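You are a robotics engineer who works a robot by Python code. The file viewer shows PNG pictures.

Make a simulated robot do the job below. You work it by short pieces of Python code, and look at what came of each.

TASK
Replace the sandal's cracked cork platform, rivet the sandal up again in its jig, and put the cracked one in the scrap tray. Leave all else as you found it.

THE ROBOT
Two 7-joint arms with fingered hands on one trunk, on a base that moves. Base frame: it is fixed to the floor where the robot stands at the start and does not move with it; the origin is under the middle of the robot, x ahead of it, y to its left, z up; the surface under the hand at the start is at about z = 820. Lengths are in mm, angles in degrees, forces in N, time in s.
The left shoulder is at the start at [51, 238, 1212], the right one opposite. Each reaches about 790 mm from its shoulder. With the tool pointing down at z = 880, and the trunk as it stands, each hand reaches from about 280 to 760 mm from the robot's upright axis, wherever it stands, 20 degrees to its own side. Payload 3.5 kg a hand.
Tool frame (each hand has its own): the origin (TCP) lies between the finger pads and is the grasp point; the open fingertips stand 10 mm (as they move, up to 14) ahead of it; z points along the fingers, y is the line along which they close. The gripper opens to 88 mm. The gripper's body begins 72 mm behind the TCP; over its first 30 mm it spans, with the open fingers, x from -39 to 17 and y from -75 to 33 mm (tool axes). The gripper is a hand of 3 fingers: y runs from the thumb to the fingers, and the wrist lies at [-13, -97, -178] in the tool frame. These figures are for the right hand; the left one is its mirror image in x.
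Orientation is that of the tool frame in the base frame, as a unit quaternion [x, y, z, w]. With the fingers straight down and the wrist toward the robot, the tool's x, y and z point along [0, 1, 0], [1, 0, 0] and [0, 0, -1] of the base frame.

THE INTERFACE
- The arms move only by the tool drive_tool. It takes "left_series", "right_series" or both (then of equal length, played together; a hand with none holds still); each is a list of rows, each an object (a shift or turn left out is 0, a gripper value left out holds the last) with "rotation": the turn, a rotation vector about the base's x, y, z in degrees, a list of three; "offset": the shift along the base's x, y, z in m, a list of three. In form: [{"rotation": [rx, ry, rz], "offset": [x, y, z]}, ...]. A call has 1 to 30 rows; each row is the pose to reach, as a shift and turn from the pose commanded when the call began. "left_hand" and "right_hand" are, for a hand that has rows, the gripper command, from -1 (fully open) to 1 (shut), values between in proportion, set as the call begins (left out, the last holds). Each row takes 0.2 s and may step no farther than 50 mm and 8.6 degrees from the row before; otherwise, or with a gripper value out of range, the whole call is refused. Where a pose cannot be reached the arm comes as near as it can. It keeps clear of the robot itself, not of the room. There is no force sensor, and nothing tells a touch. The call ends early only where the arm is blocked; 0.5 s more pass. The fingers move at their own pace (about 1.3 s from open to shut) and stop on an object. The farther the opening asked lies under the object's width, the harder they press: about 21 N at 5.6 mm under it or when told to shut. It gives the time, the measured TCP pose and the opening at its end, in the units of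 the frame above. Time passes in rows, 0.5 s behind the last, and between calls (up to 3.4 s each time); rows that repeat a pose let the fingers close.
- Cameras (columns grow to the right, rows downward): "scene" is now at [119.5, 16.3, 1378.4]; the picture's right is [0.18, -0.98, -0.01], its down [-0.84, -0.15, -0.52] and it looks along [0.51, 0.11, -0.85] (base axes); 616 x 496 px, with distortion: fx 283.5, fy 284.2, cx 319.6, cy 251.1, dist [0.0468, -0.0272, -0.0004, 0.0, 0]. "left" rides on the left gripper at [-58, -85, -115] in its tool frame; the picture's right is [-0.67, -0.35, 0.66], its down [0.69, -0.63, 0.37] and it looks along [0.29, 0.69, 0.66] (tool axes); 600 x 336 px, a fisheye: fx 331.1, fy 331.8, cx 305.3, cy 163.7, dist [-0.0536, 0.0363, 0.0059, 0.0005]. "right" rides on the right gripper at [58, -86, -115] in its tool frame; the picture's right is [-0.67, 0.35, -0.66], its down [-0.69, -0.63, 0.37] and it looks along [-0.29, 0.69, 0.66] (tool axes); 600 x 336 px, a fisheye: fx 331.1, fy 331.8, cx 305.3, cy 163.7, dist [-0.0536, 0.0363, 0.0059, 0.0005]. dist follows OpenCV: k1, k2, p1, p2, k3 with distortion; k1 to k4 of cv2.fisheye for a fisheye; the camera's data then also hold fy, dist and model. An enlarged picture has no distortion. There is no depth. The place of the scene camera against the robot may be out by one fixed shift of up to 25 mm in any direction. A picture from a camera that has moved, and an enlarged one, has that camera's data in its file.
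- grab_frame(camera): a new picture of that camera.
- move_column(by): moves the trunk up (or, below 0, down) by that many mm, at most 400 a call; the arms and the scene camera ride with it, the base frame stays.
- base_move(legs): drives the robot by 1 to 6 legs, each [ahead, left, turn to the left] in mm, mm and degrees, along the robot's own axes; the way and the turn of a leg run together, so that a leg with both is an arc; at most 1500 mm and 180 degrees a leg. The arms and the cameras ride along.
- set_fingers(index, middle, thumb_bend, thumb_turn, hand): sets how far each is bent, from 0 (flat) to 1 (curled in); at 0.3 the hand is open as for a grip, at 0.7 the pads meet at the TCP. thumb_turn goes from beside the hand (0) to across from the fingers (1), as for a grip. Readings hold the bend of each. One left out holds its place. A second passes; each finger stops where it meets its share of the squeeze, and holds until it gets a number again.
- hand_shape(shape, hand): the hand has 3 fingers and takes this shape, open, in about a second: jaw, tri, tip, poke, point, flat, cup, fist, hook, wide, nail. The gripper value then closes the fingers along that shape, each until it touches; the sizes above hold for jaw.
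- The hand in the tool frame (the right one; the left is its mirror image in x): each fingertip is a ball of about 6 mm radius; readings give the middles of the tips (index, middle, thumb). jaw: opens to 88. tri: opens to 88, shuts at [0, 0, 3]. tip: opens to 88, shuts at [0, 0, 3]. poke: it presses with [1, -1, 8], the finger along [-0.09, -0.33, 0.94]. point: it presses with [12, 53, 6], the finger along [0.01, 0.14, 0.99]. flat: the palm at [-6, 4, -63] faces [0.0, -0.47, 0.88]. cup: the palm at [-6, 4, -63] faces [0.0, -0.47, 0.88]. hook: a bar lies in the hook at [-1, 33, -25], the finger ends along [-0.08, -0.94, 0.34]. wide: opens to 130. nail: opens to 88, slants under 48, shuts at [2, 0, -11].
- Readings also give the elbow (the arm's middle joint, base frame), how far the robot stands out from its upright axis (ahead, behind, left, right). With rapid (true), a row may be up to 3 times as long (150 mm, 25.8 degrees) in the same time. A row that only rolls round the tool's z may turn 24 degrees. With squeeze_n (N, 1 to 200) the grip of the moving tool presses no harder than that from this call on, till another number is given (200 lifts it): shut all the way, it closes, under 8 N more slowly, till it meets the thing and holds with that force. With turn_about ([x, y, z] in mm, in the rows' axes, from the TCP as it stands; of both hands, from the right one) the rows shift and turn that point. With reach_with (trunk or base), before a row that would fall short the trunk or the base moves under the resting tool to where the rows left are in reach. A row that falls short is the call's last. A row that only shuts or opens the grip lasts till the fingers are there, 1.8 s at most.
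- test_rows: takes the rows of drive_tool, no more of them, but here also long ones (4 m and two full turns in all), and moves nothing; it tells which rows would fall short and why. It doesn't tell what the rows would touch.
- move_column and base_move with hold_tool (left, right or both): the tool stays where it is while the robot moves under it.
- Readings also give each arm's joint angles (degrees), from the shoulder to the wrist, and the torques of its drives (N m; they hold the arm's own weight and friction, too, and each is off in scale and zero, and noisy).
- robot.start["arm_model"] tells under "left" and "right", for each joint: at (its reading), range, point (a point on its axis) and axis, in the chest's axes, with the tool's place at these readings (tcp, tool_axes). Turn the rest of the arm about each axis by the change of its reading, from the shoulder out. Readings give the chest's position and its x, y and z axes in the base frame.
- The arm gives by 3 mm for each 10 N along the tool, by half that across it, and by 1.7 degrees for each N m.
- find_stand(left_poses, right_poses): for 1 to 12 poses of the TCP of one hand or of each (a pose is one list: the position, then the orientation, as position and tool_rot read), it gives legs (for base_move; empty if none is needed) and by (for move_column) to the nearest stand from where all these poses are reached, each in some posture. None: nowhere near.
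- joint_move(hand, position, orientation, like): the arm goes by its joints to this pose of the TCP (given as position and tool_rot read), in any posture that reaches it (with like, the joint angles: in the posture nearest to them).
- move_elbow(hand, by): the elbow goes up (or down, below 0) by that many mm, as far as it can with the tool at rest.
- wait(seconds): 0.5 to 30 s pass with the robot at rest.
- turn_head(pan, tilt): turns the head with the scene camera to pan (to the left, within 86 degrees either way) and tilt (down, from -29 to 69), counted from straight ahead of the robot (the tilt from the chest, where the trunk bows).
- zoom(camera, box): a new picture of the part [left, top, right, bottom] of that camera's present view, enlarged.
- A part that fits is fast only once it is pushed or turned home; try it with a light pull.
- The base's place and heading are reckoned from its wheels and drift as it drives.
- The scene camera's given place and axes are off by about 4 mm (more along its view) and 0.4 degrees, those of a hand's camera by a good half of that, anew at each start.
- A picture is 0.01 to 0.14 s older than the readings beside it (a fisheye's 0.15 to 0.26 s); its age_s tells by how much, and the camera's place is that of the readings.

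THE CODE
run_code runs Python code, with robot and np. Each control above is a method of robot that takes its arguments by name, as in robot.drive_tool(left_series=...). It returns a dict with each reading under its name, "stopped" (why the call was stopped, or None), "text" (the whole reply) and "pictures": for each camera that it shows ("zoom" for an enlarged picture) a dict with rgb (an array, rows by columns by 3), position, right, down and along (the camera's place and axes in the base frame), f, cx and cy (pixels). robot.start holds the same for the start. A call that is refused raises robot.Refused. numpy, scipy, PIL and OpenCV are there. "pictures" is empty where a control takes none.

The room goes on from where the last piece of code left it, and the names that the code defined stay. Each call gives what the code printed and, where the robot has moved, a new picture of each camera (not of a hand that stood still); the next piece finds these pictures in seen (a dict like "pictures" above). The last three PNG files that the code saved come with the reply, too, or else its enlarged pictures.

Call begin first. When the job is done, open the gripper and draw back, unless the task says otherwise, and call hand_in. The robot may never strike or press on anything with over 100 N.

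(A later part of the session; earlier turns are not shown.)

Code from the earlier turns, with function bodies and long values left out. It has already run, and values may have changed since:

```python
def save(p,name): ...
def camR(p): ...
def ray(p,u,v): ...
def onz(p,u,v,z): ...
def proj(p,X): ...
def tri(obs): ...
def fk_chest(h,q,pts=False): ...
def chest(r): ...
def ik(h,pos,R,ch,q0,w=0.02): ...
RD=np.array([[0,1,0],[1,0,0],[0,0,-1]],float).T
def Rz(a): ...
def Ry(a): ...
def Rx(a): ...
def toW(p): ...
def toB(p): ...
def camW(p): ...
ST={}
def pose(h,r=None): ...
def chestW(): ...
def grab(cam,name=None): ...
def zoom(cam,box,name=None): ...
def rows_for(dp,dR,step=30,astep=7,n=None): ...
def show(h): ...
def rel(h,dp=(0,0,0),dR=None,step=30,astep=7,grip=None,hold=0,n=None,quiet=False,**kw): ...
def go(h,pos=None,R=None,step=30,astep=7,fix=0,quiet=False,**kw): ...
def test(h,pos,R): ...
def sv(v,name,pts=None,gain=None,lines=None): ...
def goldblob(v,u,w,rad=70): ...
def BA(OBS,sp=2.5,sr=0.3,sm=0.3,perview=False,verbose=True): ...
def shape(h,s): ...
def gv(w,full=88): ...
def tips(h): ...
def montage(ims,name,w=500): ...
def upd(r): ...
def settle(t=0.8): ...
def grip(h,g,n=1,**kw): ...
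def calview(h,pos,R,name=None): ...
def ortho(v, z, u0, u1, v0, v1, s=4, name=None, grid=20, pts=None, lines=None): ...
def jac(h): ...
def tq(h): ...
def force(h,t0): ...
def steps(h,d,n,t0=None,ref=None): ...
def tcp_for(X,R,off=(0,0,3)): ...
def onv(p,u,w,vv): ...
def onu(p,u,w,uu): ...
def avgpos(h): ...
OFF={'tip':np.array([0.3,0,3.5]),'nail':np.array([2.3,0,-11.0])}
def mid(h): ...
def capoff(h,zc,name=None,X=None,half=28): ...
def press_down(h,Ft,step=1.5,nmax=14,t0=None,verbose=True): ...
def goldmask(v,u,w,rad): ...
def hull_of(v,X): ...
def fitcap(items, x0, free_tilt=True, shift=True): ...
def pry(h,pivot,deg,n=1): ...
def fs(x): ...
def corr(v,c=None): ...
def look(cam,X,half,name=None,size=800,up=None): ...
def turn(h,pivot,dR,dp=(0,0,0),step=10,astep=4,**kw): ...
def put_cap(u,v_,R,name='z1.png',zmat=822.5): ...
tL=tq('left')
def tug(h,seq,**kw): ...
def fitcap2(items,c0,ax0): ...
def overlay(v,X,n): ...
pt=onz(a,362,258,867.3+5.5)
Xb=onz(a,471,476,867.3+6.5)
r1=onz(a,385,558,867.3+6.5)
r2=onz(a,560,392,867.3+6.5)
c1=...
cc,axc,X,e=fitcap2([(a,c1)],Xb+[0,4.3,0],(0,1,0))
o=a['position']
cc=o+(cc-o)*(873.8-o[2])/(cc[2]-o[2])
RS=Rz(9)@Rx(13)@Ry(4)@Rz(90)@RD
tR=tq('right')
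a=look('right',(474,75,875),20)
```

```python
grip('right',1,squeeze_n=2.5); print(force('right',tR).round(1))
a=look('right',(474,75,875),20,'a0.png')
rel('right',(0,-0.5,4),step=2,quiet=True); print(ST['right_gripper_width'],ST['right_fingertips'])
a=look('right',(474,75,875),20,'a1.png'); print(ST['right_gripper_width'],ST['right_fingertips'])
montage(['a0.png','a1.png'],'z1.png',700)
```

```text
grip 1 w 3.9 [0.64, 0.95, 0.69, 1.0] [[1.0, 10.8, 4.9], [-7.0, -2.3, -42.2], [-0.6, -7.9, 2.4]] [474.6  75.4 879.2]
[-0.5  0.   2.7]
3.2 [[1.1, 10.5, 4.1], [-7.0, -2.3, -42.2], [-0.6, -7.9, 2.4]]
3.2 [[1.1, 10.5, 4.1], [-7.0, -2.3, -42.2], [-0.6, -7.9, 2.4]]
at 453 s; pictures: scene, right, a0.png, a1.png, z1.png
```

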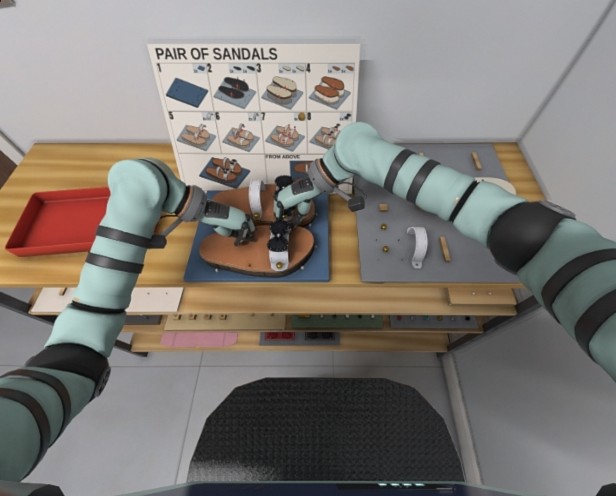

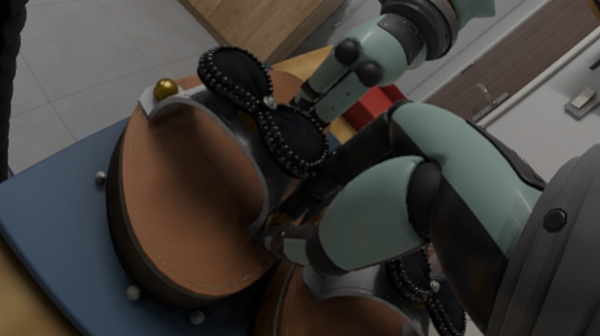

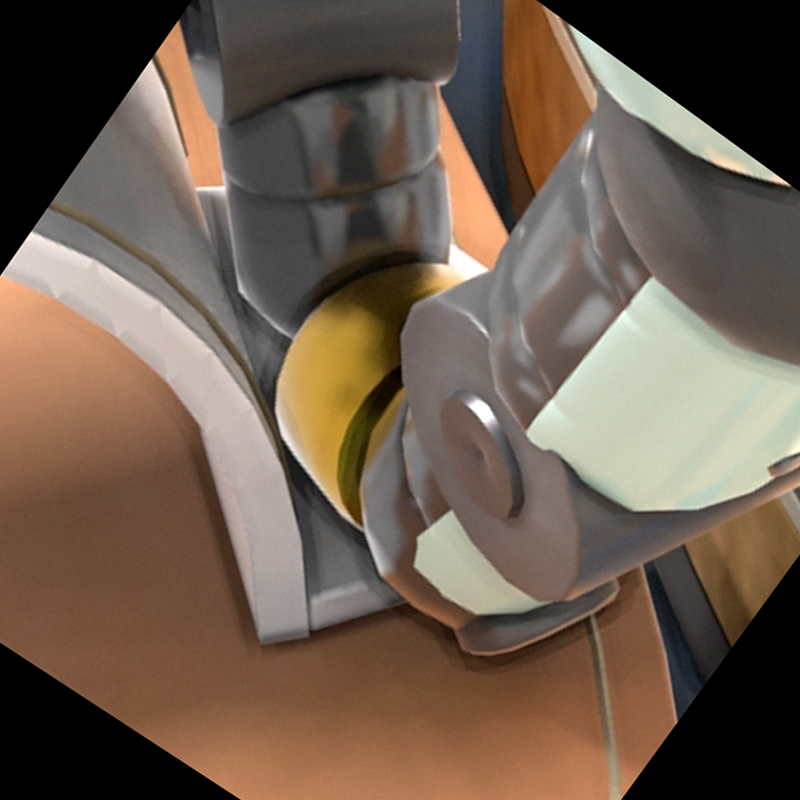

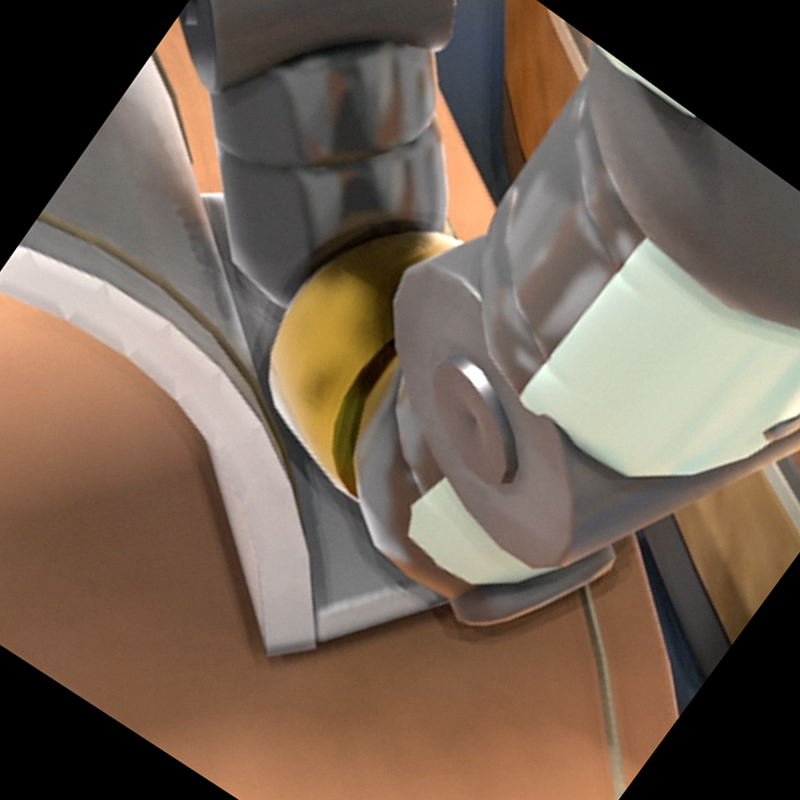

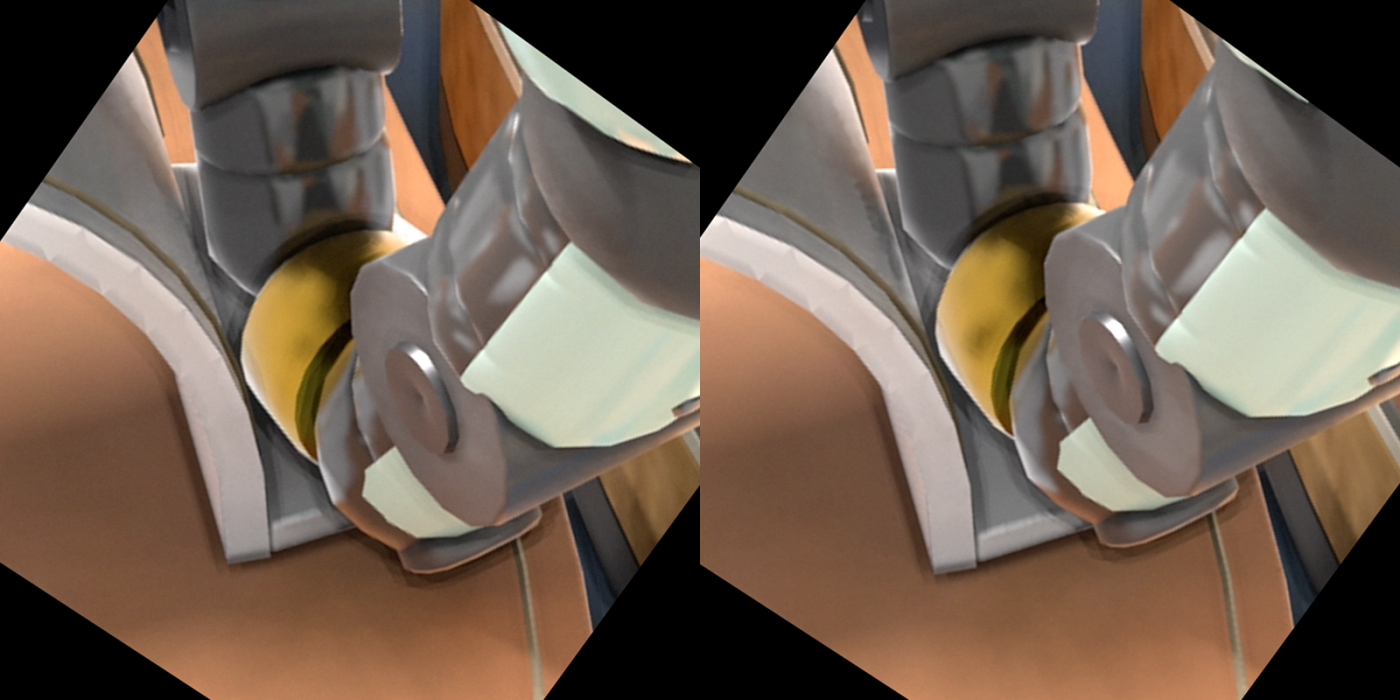

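```python
rel('right',(1,-1,8),step=4,quiet=True); print(ST['right_gripper_width'],ST['right_fingertips'])
a=look('right',mid('right'),20,'z1.png'); print(ST['right_gripper_width'],ST['right_fingertips'])
vs=look('scene',(560,-160,826),130); ortho(vs,826,440,680,-290,-60,4,'z2.png')
```

```text
3.2 [[1.1, 10.5, 4.1], [-7.0, -2.3, -42.2], [-0.6, -7.9, 2.4]]
3.2 [[1.1, 10.5, 4.1], [-7.0, -2.3, -42.2], [-0.6, -7.9, 2.4]]
at 455 s; pictures: scene, right, z1.png, z2.png
```

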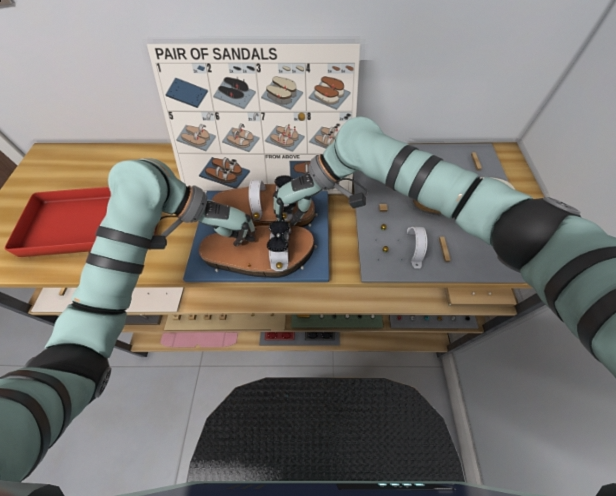

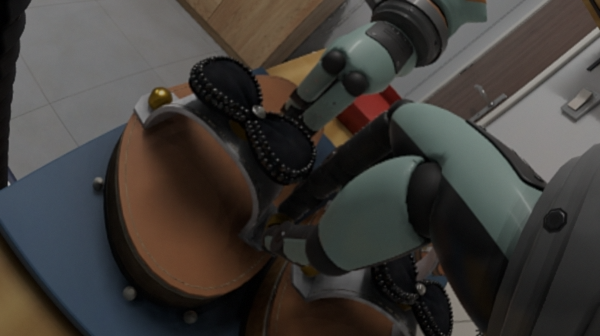

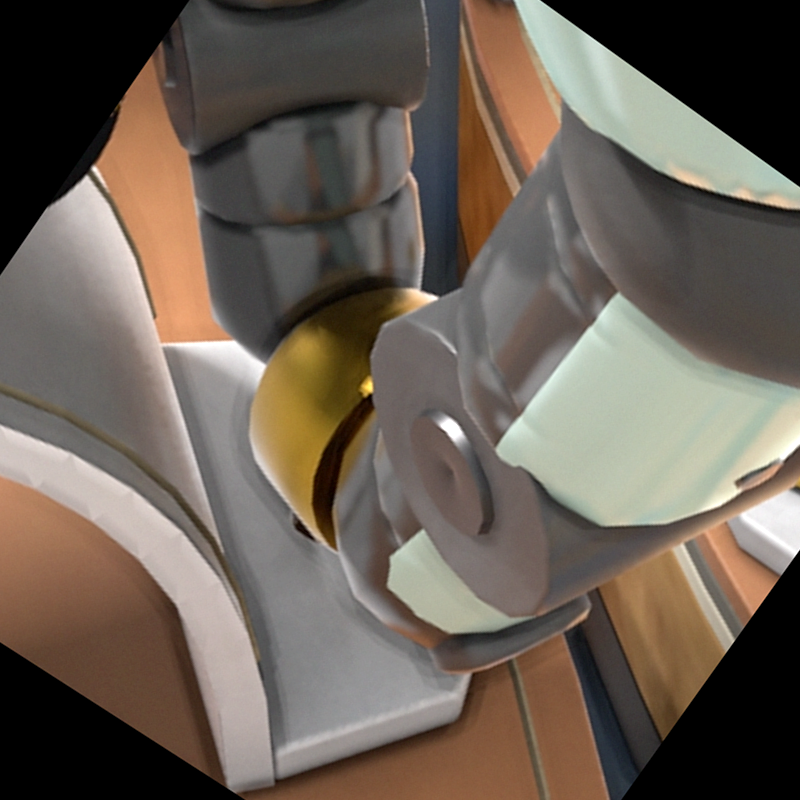

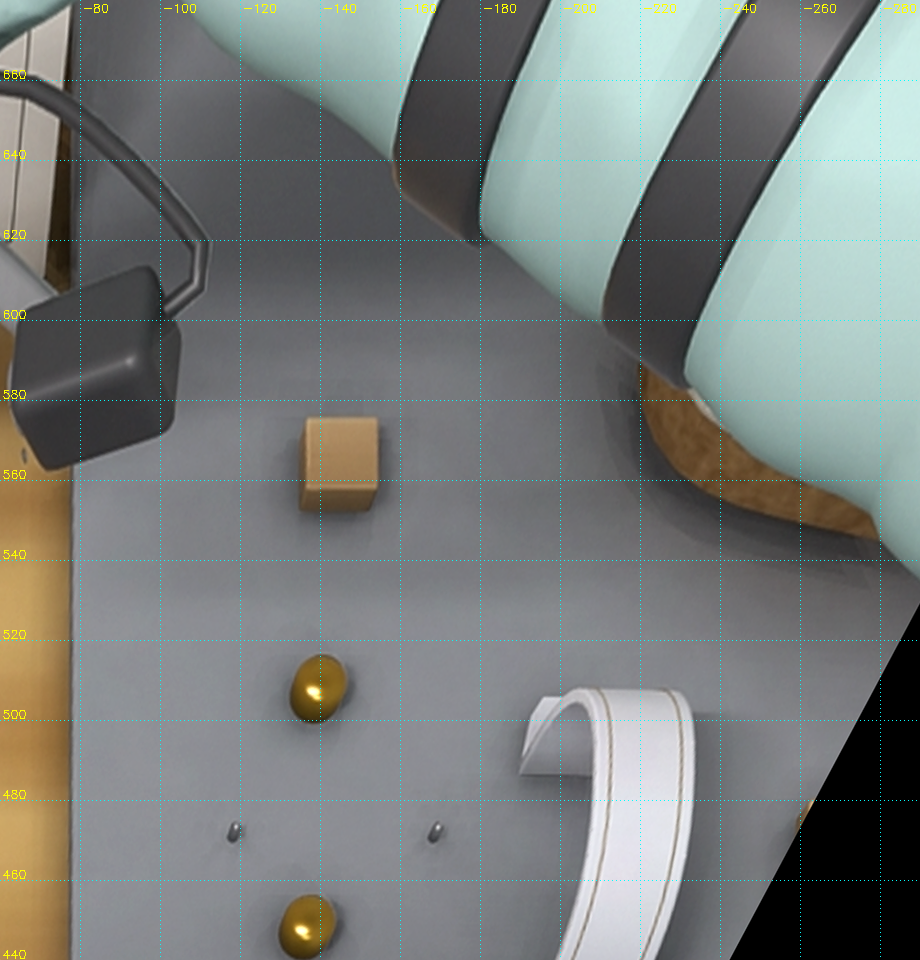

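```python
rel('right',(4,-45,8),step=10,quiet=True); print(ST['right_gripper_width'])
RS2=Rx(8)@Rz(90)@RD
go('right',(500,-50,900),RS2,step=20,quiet=True); print(ST['right_gripper_width'])
go('right',(535,-108,855),RS2,step=15,quiet=True); print(ST['right_gripper_width'])
go('right',(535,-108,845),RS2,step=5)
tR=press_down('right',1.5,step=1.2,nmax=10)
a=look('right',mid('right'),22,'z1.png'); print(ST['right_gripper_width'],ST['right_fingertips'])
```

```text
3.2
3.2
3.2
right pos [ 534.4 -106.8  845.4] rot [ 6.6 -6.7 89.8] w 3.2 elbow [ 289. -351. 1066.] q [54.7, 34.8, -50.2, 61.7, 124.5, -73.9, -53.0] chestz 1206.1 stopped None
  right 0 [ 533.4 -108.   844.8] [ 0.6  0.2 -0.6]
  right 1 [ 534.8 -108.1  843.1] [ 0.3 -0.2  0. ]
  right 2 [ 534.9 -107.1  842.4] [ 0.3 -0.2  0. ]
  right 3 [ 534.7 -107.8  840.6] [0.3 0.  0. ]
  right 4 [ 533.2 -106.2  840.6] [ 0.6 -0.4  1. ]
  right 5 [ 533.2 -106.2  840.4] [ 0.3 -1.4  3.4]
3.2 [[1.1, 10.5, 4.1], [-7.0, -2.3, -42.2], [-0.6, -7.9, 2.4]]
at 465 s; pictures: scene, right, z1.png
```

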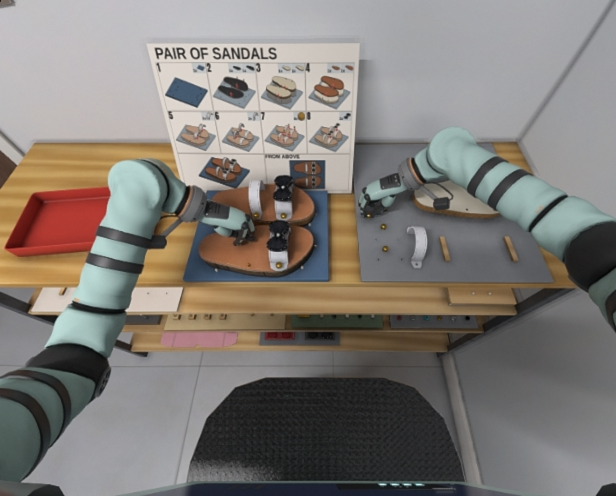

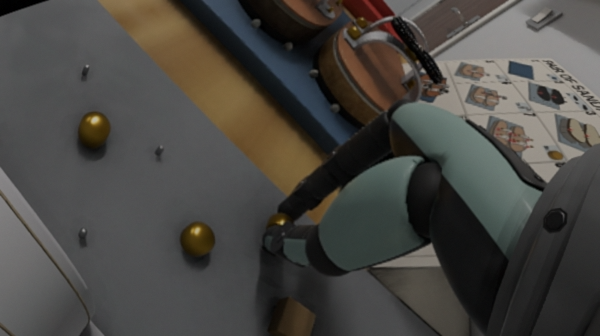

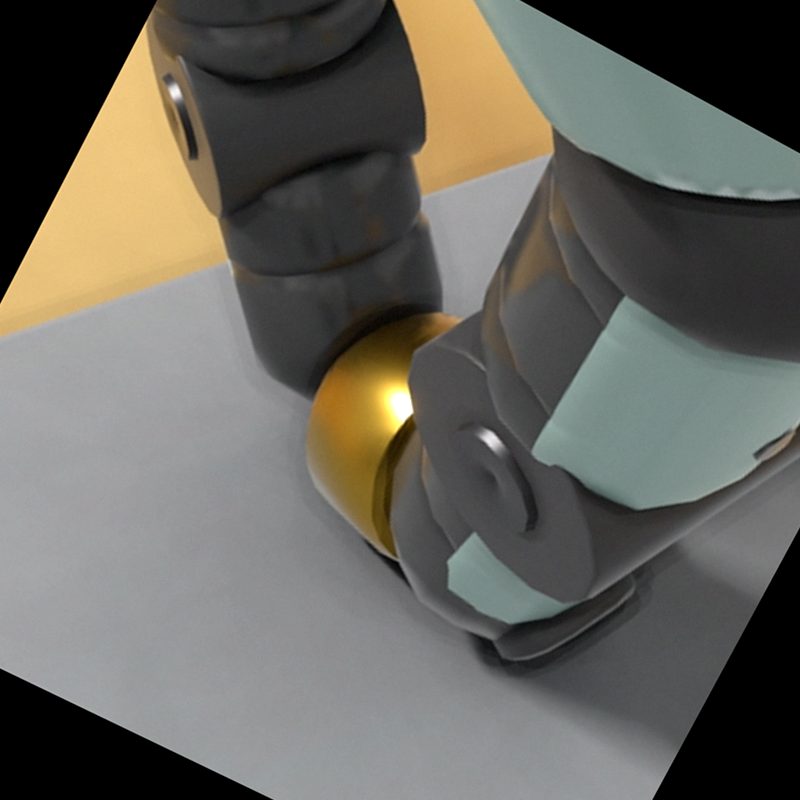

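```python
rel('right',(0,0,1.2),hold=1,quiet=True)
grip('right',gv(11))
look('right',mid('right'),22,'a0.png')
grip('right',gv(22))
rel('right',(0,0,30),step=8,quiet=True)
a=look('right',(535,-108,832),22,'a1.png')
vs=look('scene',(535,-108,832),22,'a2.png')
montage(['a0.png','a1.png','a2.png'],'z1.png',600)
```

```text
grip 0.75 w 10.7 [0.62, 0.95, 0.65, 1.0] [[0.6, 13.0, 4.5], [-7.0, -2.3, -42.2], [0.3, -12.0, 2.6]] [ 534.7 -107.5  840.5]
grip 0.5 w 22.6 [0.59, 0.93, 0.6, 1.0] [[0.3, 18.1, 2.7], [-7.2, -2.8, -40.3], [0.9, -19.4, 3.1]] [ 534.2 -106.4  841.5]
at 472 s; pictures: scene, right, a1.png, a2.png, z1.png
```

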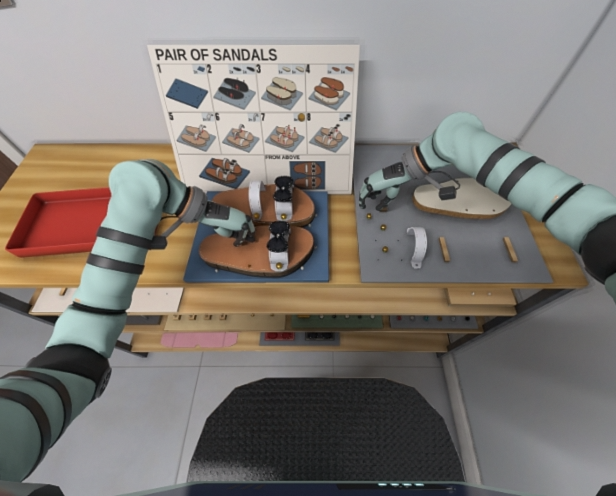

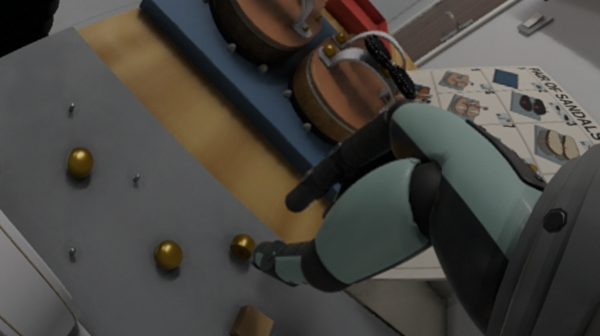

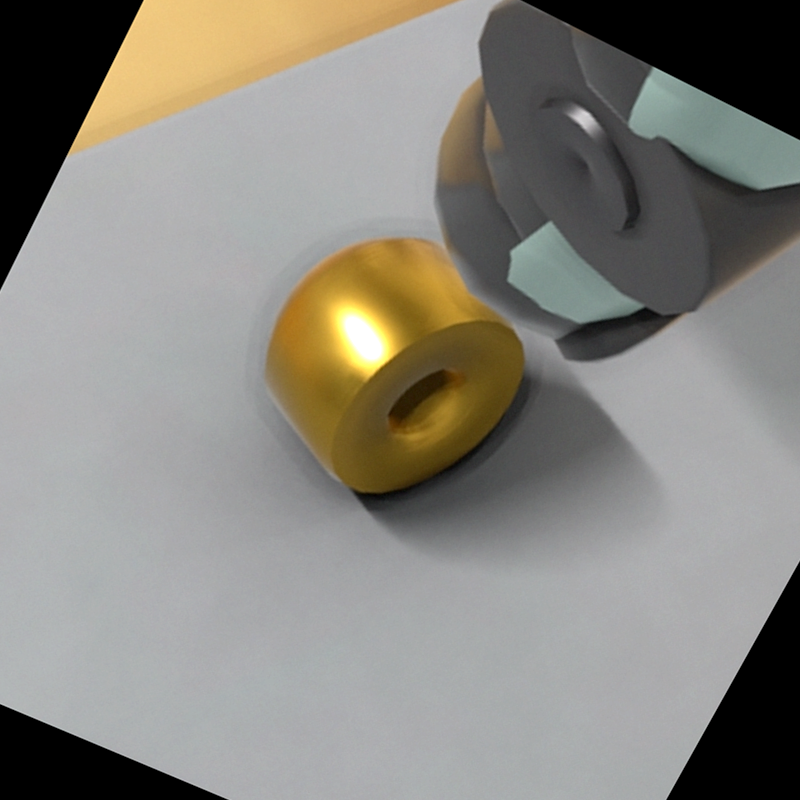

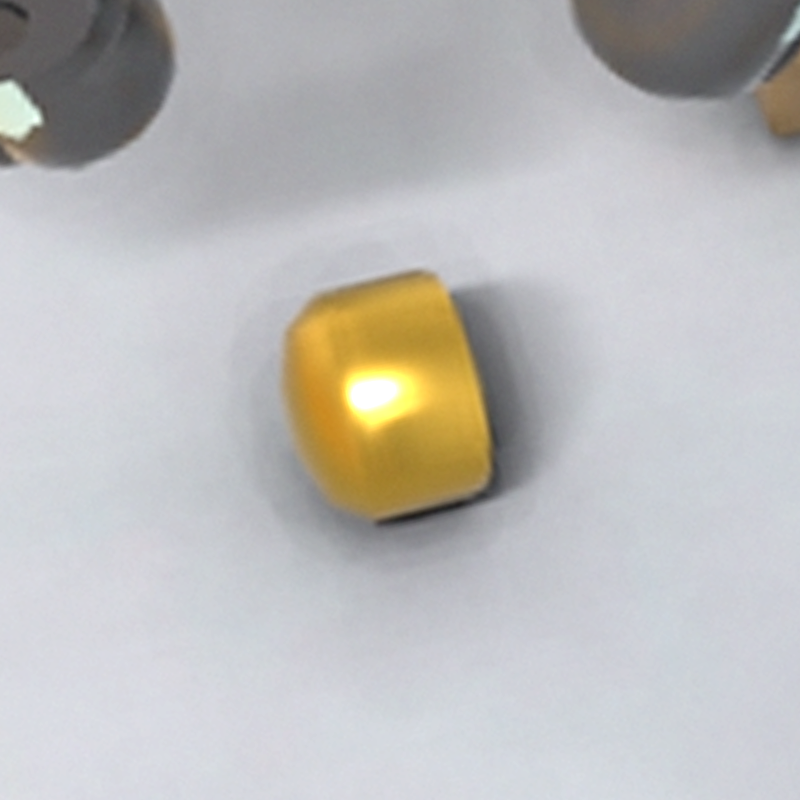

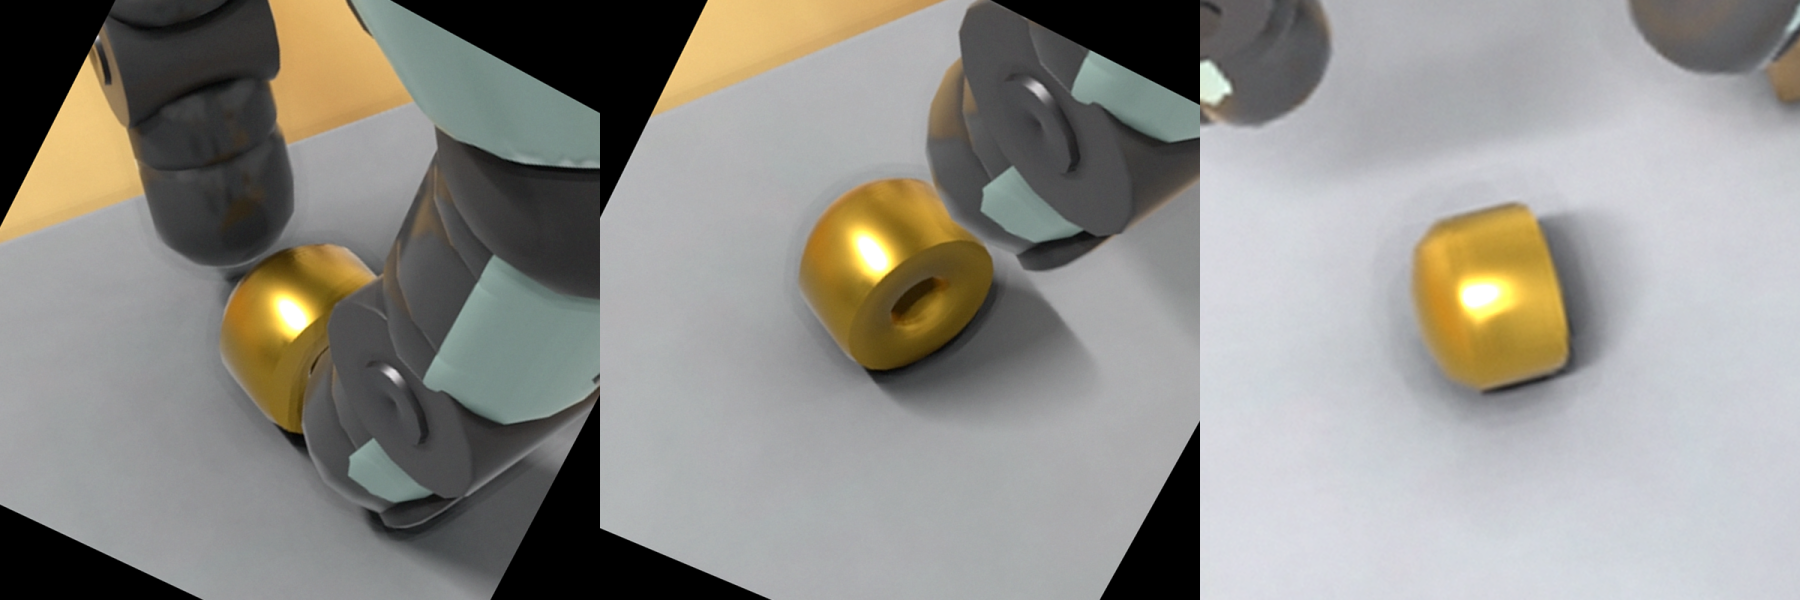

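```python
c1=goldmask(a,395,365,170); c1=c1[~((c1[:,0]>440)&(c1[:,1]<325))]; c2=goldmask(vs,390,395,170)
cc,axc,X,e=fitcap2([(a,c1),(vs,c2)],(535,-106,832.5),(0,1,0)); print(cc,axc,e)
yawc=np.degrees(np.arctan2(axc[1],axc[0]))-90; print(yawc)
rel('right',(0,0,45),quiet=True)
RU=Rz(yawc)@Rx(-20)@RD
test('right',tcp_for(cc+[0,0,3],RU,OFF['tip']),RU)
go('right',tcp_for([cc[0],cc[1],900],RU,OFF['tip']),RU)
go('right',tcp_for([cc[0],cc[1]-1,850],RU,OFF['tip']),RU,step=12,fix=1)
a=look('right',cc+[0,0,6],26); sv(a,'z1.png',pts=np.r_[tips('right')[[0,2]],[cc]]); print(mid('right'))
vs=look('scene',cc+[0,0,10],30); sv(vs,'z2.png',pts=np.r_[tips('right')[[0,2]],[cc]])
```

```text
[ 534.68 -106.71  834.22] [-0.03  1.   -0.04] 0.1903709122368138
1.4530898389384532
every row is in reach
right fingertips at the last pose, as now bent (base frame): [[494.0, -253.0, 839.0], [478.0, -238.0, 882.0], [462.0, -241.0, 839.0]]
right pos [ 535.8 -105.2  905. ] rot [-19.8  -0.1   1.4] w 21.6 elbow [ 318. -321. 1095.] q [63.8, 31.9, -65.5, 93.9, 61.8, -112.6, 98.7] chestz 1206.7 stopped None
right pos [ 534.9 -105.8  853.4] rot [-20.   -0.7   1.3] w 21.6 elbow [ 306. -314. 1073.] q [61.0, 29.8, -69.9, 88.9, 53.7, -104.2, 97.6] chestz 1206.4 stopped None
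[ 535.05 -106.81  850.01]
at 478 s; pictures: scene, right, z1.png, z2.png
```

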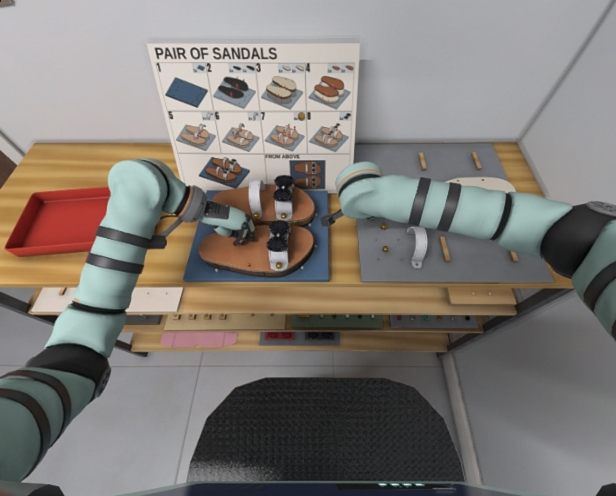

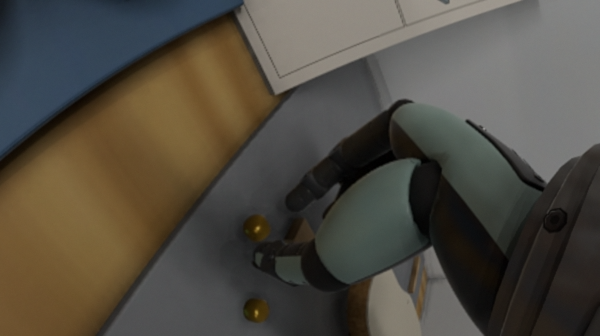

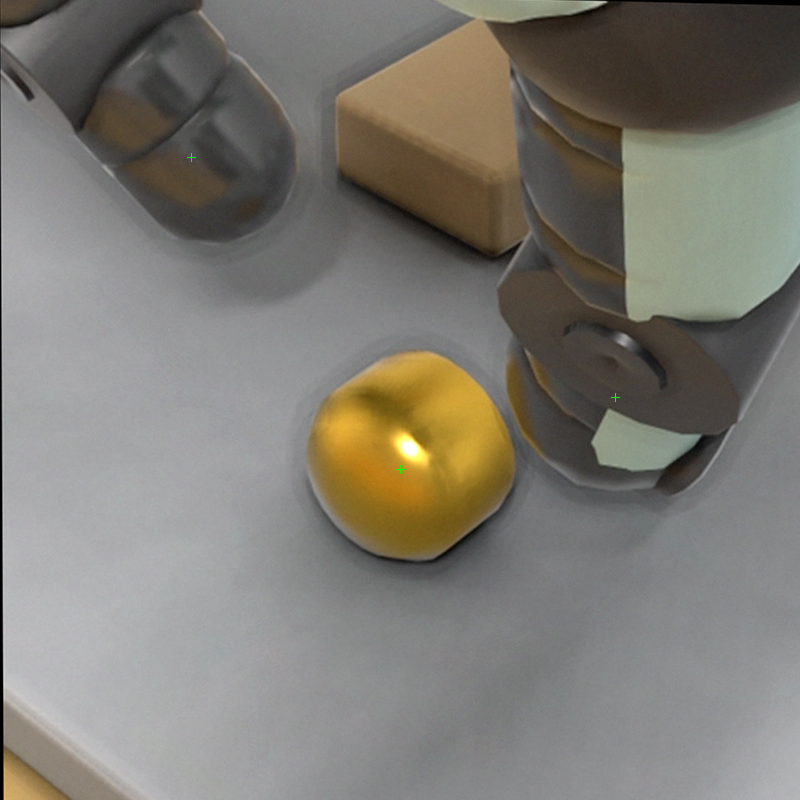

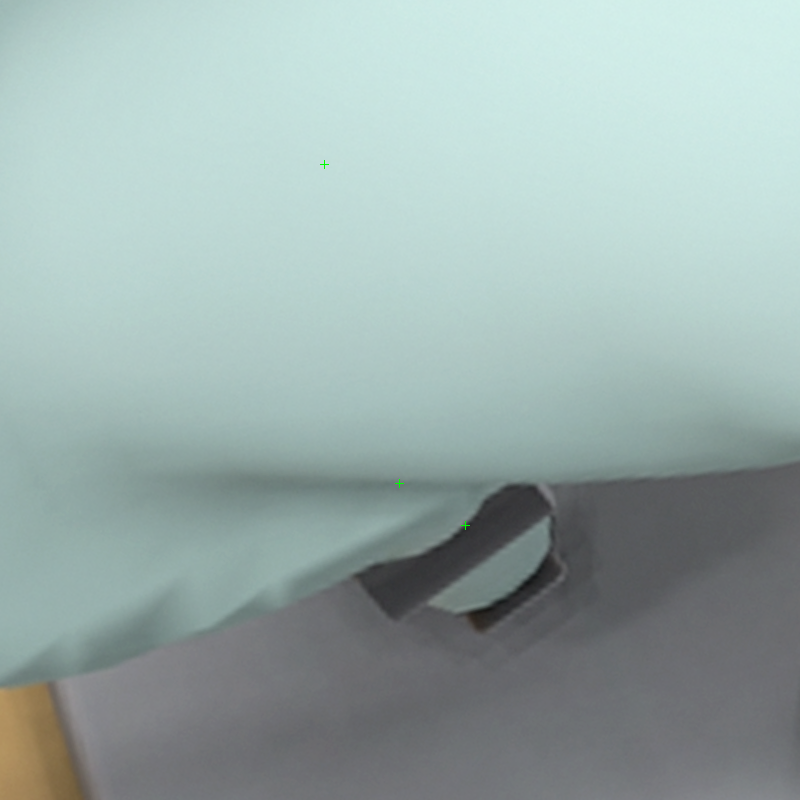

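```python
X=onz(a,412,456,833.4); print(X,mid('right'))
d=X+[0,-1,0]-mid('right'); rel('right',(d[0],d[1],-9),step=4,hold=1)
tR=press_down('right',1.6,step=1.2,nmax=8)
m=mid('right'); a=look('right',m-[0,0,2],22); sv(a,'z1.png',pts=np.r_[tips('right')[[0,2]],[m]])
g=goldblob(a,400,400,300); print(g,onz(a,g[0],g[1],m[2]-2.5)-m)
```

```text
[ 535.69 -108.96  833.4 ] [ 535.05 -106.81  850.01]
right pos [ 536.6 -109.4  844.7] rot [-20.   -0.7   1.5] w 21.6 elbow [ 308. -315. 1070.] q [60.4, 29.8, -70.5, 87.7, 52.2, -102.1, 96.8] chestz 1206.3 stopped None
  right 0 [ 535.3 -107.9  843.2] [-0.1  0.1  0.2]
  right 1 [ 535.3 -107.9  843.2] [-0.2  0.   0. ]
  right 2 [ 536.2 -108.5  841.4] [-0.2 -0.1  0. ]
  right 3 [ 535.8 -108.   839.3] [-0.4  0.   0.4]
  right 4 [ 535.  -108.8  839. ] [-0.6  0.1  1.5]
  right 5 [ 535.5 -108.4  838.9] [-1.1  0.9  4.8]
(379.21890406515104, 394.9778089601557, np.float64(237.18653558823866)) [ 1.57 -0.02 -2.5 ]
at 484 s; pictures: scene, right, z1.png
```

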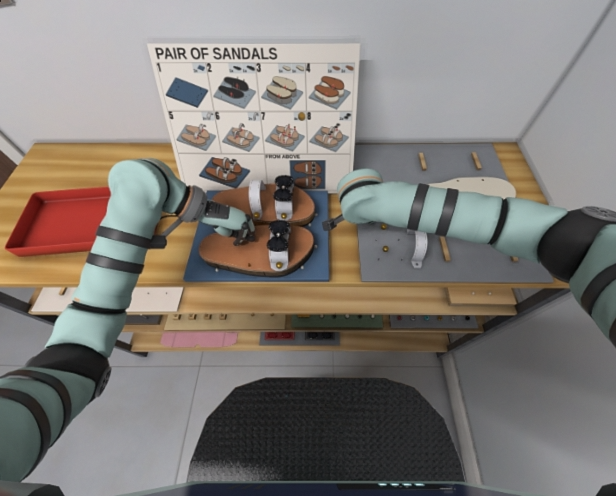

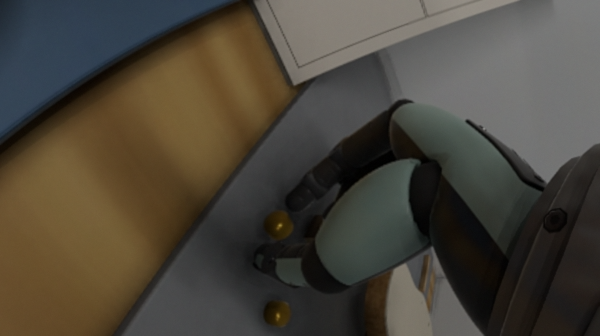

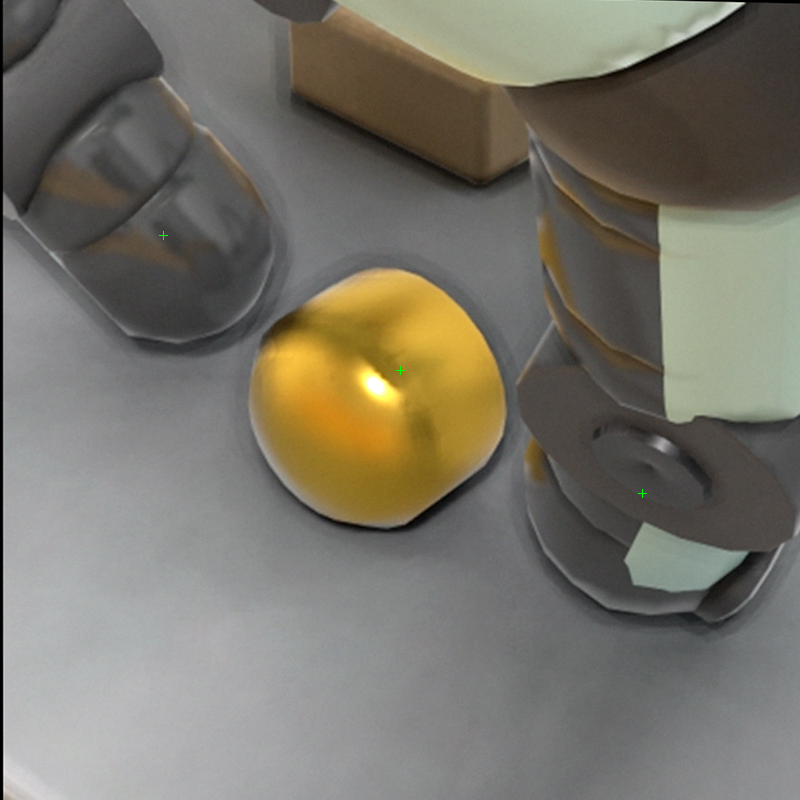

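```python
show('right'); show('left')
```

```text
right pos [ 535.7 -108.4  838.9] rot [-19.9  -0.6   1.3] w 22.4 elbow [ 305. -314. 1069.] q [60.0, 29.3, -70.8, 86.8, 51.4, -101.2, 96.6] chestz 1206.4 stopped None
left pos [439.1 163.3 867.8] rot [ -5.9  -6.  -85.5] w 0.2 elbow [173. 342. 952.] q [24.6, 23.0, -5.9, 95.2, 104.7, -112.4, -24.4] chestz 1206.4 stopped None
at 484 s; pictures: none, as the robot has not moved
```

```python
print(force('right',tR), force('left',tL))
m=mid('right'); print(m)
v=look('right',m-[0,0,3],25,'a1.png')
v2=look('scene',[500,-130,830],110,'a2.png')
```

```text
[-0.9   1.01  4.2 ] [ 4.89 -3.01 12.34]
[ 535.71 -109.34  835.51]
at 484 s; pictures: a1.png, a2.png
```

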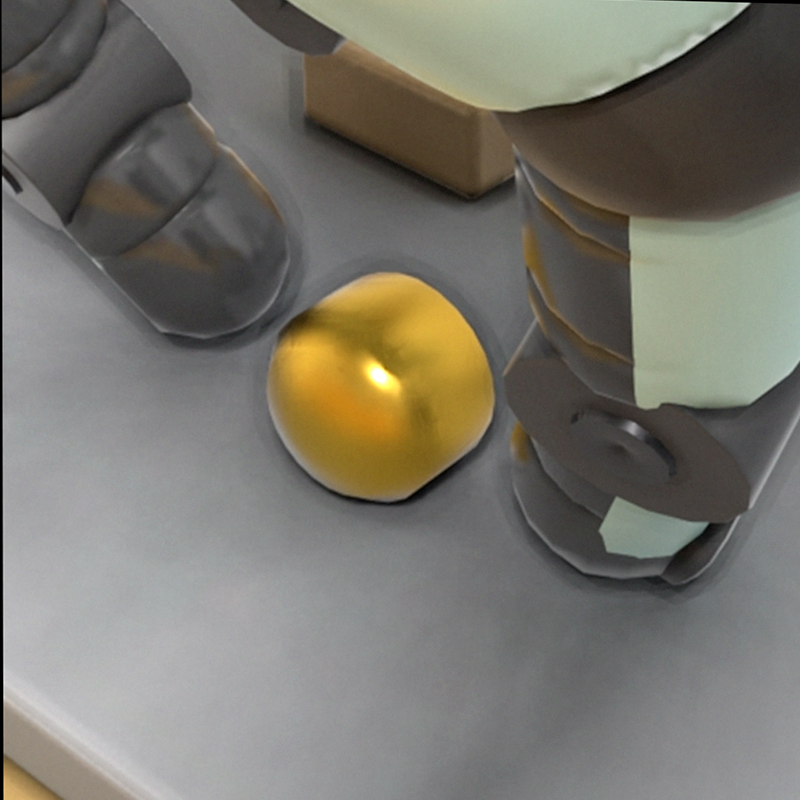

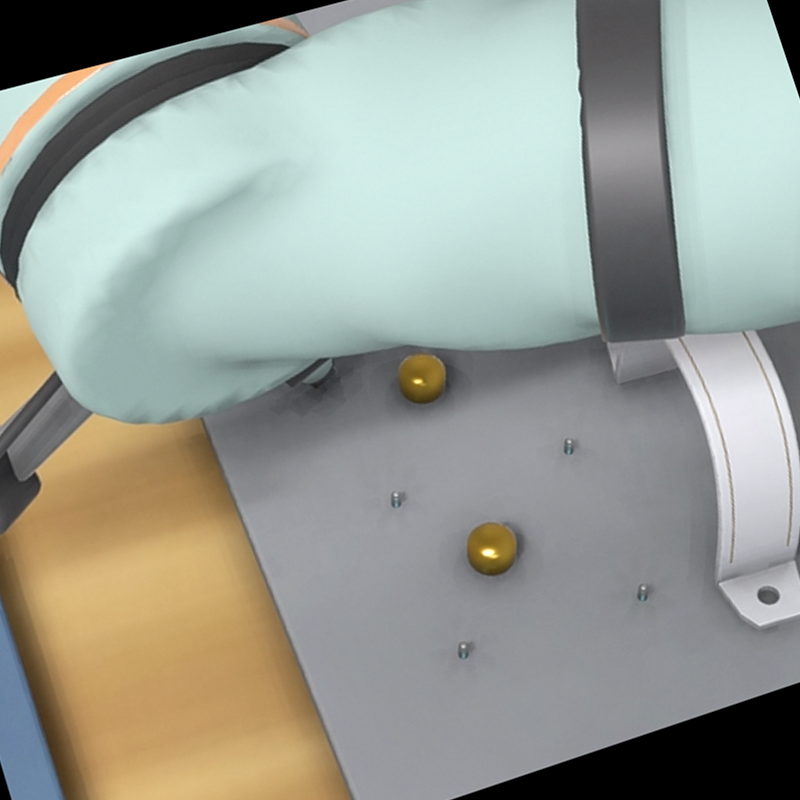

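```python
rel('right',(1.3,-1.0,1.5),hold=1,quiet=True); print(force('right',tR))
grip('right',1,squeeze_n=2.5)
m=mid('right'); print(m, force('right',tR))
v=look('right',m-[0,0,3],25,'a1.png')
```

```text
[-1.46 -0.01  1.59]
grip 1 w 6.1 [0.65, 0.96, 0.67, 1.0] [[1.0, 10.8, 4.5], [-6.9, -3.5, -42.8], [-0.2, -12.4, 2.9]] [ 536.8 -110.8  839.5]
[ 536.83 -111.69  836.11] [ 0.3  -0.5   1.15]
at 487 s; pictures: scene, right, a1.png
```

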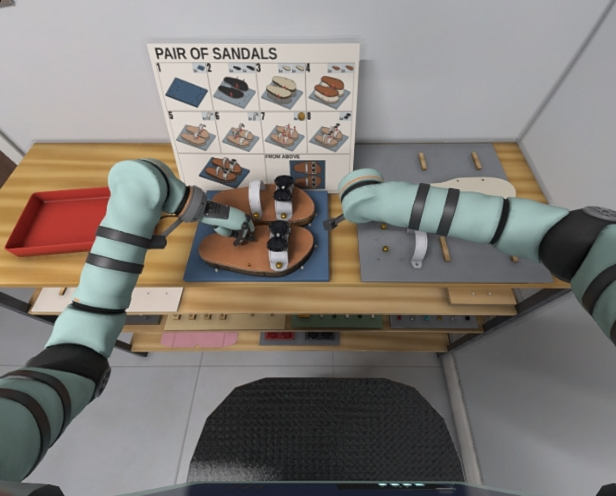

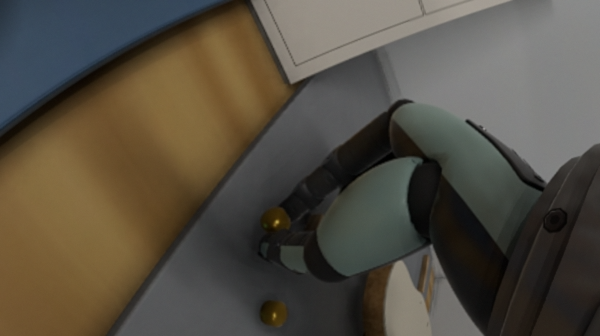

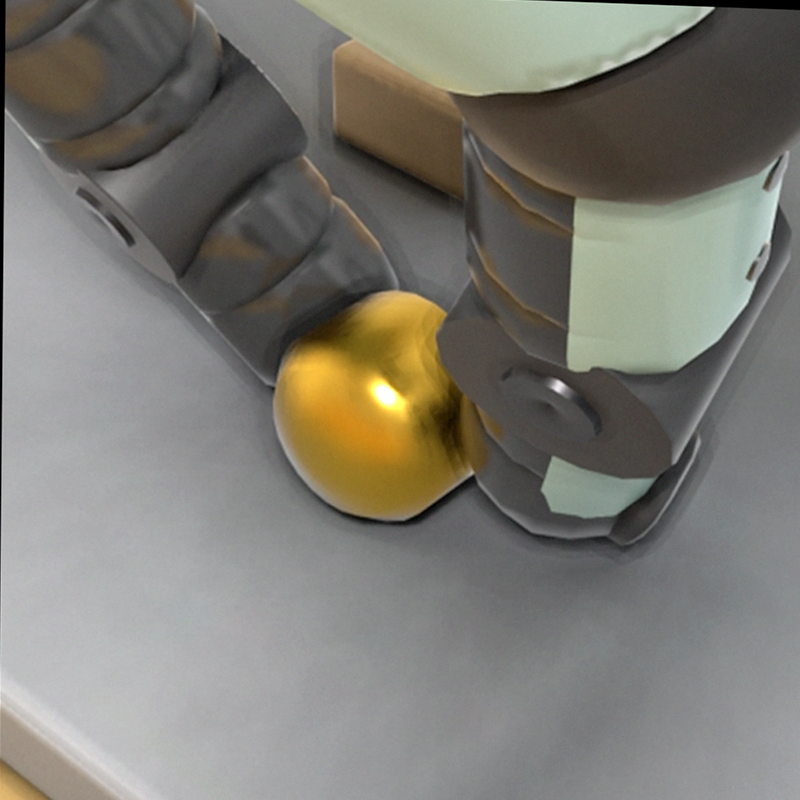

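```python
g=goldblob(v,385,405,140); print(g); X=onz(v,g[0],g[1],833.3); print(X, X-m, tips('right'))
sv(v,'a1.png',pts=np.r_[[X,m],tips('right')[[0,2]]])
print(ST['right_gripper_width'],ST['right_fingertips'])
v3=look('left',m,40,'a3.png')
```

```text
(383.45980803991955, 405.27690623488377, np.float64(204.1477734339606))
[ 536.98 -110.38  833.3 ] [ 0.14  1.31 -2.81] [[ 547.63 -111.09  834.99]
 [ 532.84 -102.78  882.07]
 [ 524.44 -112.28  836.77]]
6.1 [[1.0, 10.8, 4.5], [-6.9, -3.5, -42.8], [-0.2, -12.4, 2.9]]
at 487 s; pictures: a1.png, a3.png
```

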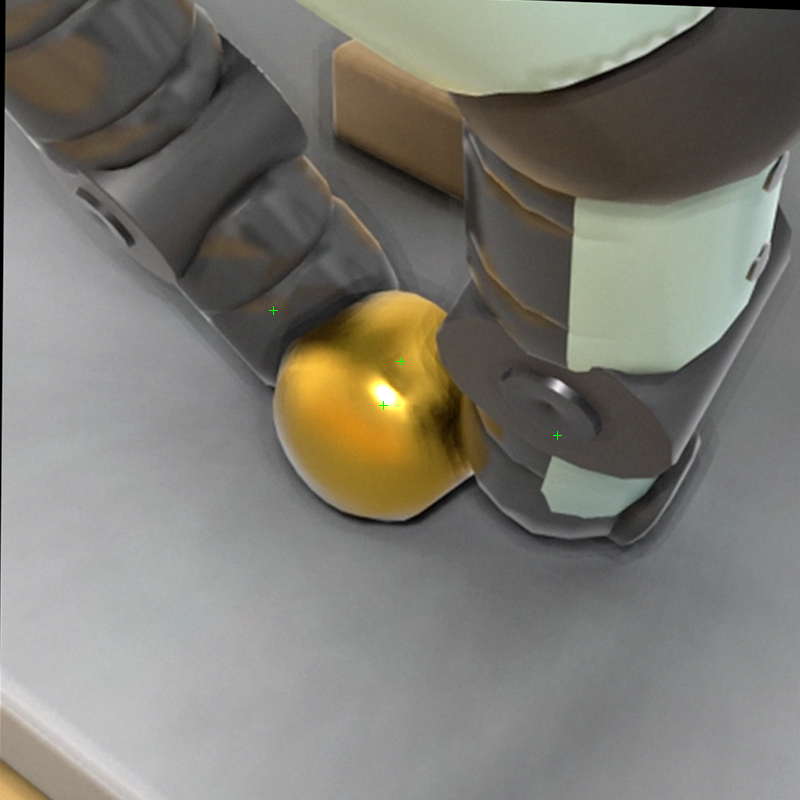

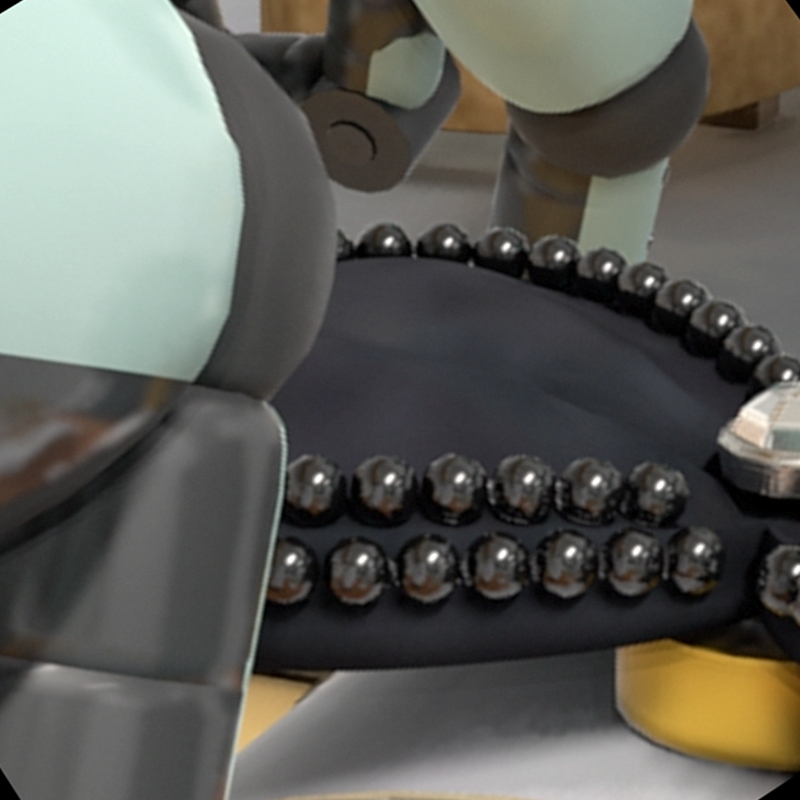

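```python
p,R=pose('right'); test('right',p+[0,-5,3],Rx(52)@R)
C=X.copy()
turn('right',C,Rx(52),dp=(0,0,3.0),step=10,astep=7.5)
m=mid('right'); print(m,force('right',tR),ST['right_gripper_width'])
v=look('right',m-[0,0,2],25,'a1.png')
```

```text
every row is in reach
right fingertips at the last pose, as now bent (base frame): [[487.0, -256.0, 839.0], [463.0, -281.0, 875.0], [466.0, -250.0, 839.0]]
right pos [ 535.4 -115.8  839.9] rot [31.9 -1.1  1. ] w 0.0 elbow [ 238. -416. 1058.] q [44.5, 47.6, -59.1, 92.2, 48.5, -37.7, 82.5] chestz 1206.6 stopped None
[ 535.46 -113.71  837.09] [ 3.75  1.66 -3.76] 0.0
at 491 s; pictures: scene, right, a1.png
```

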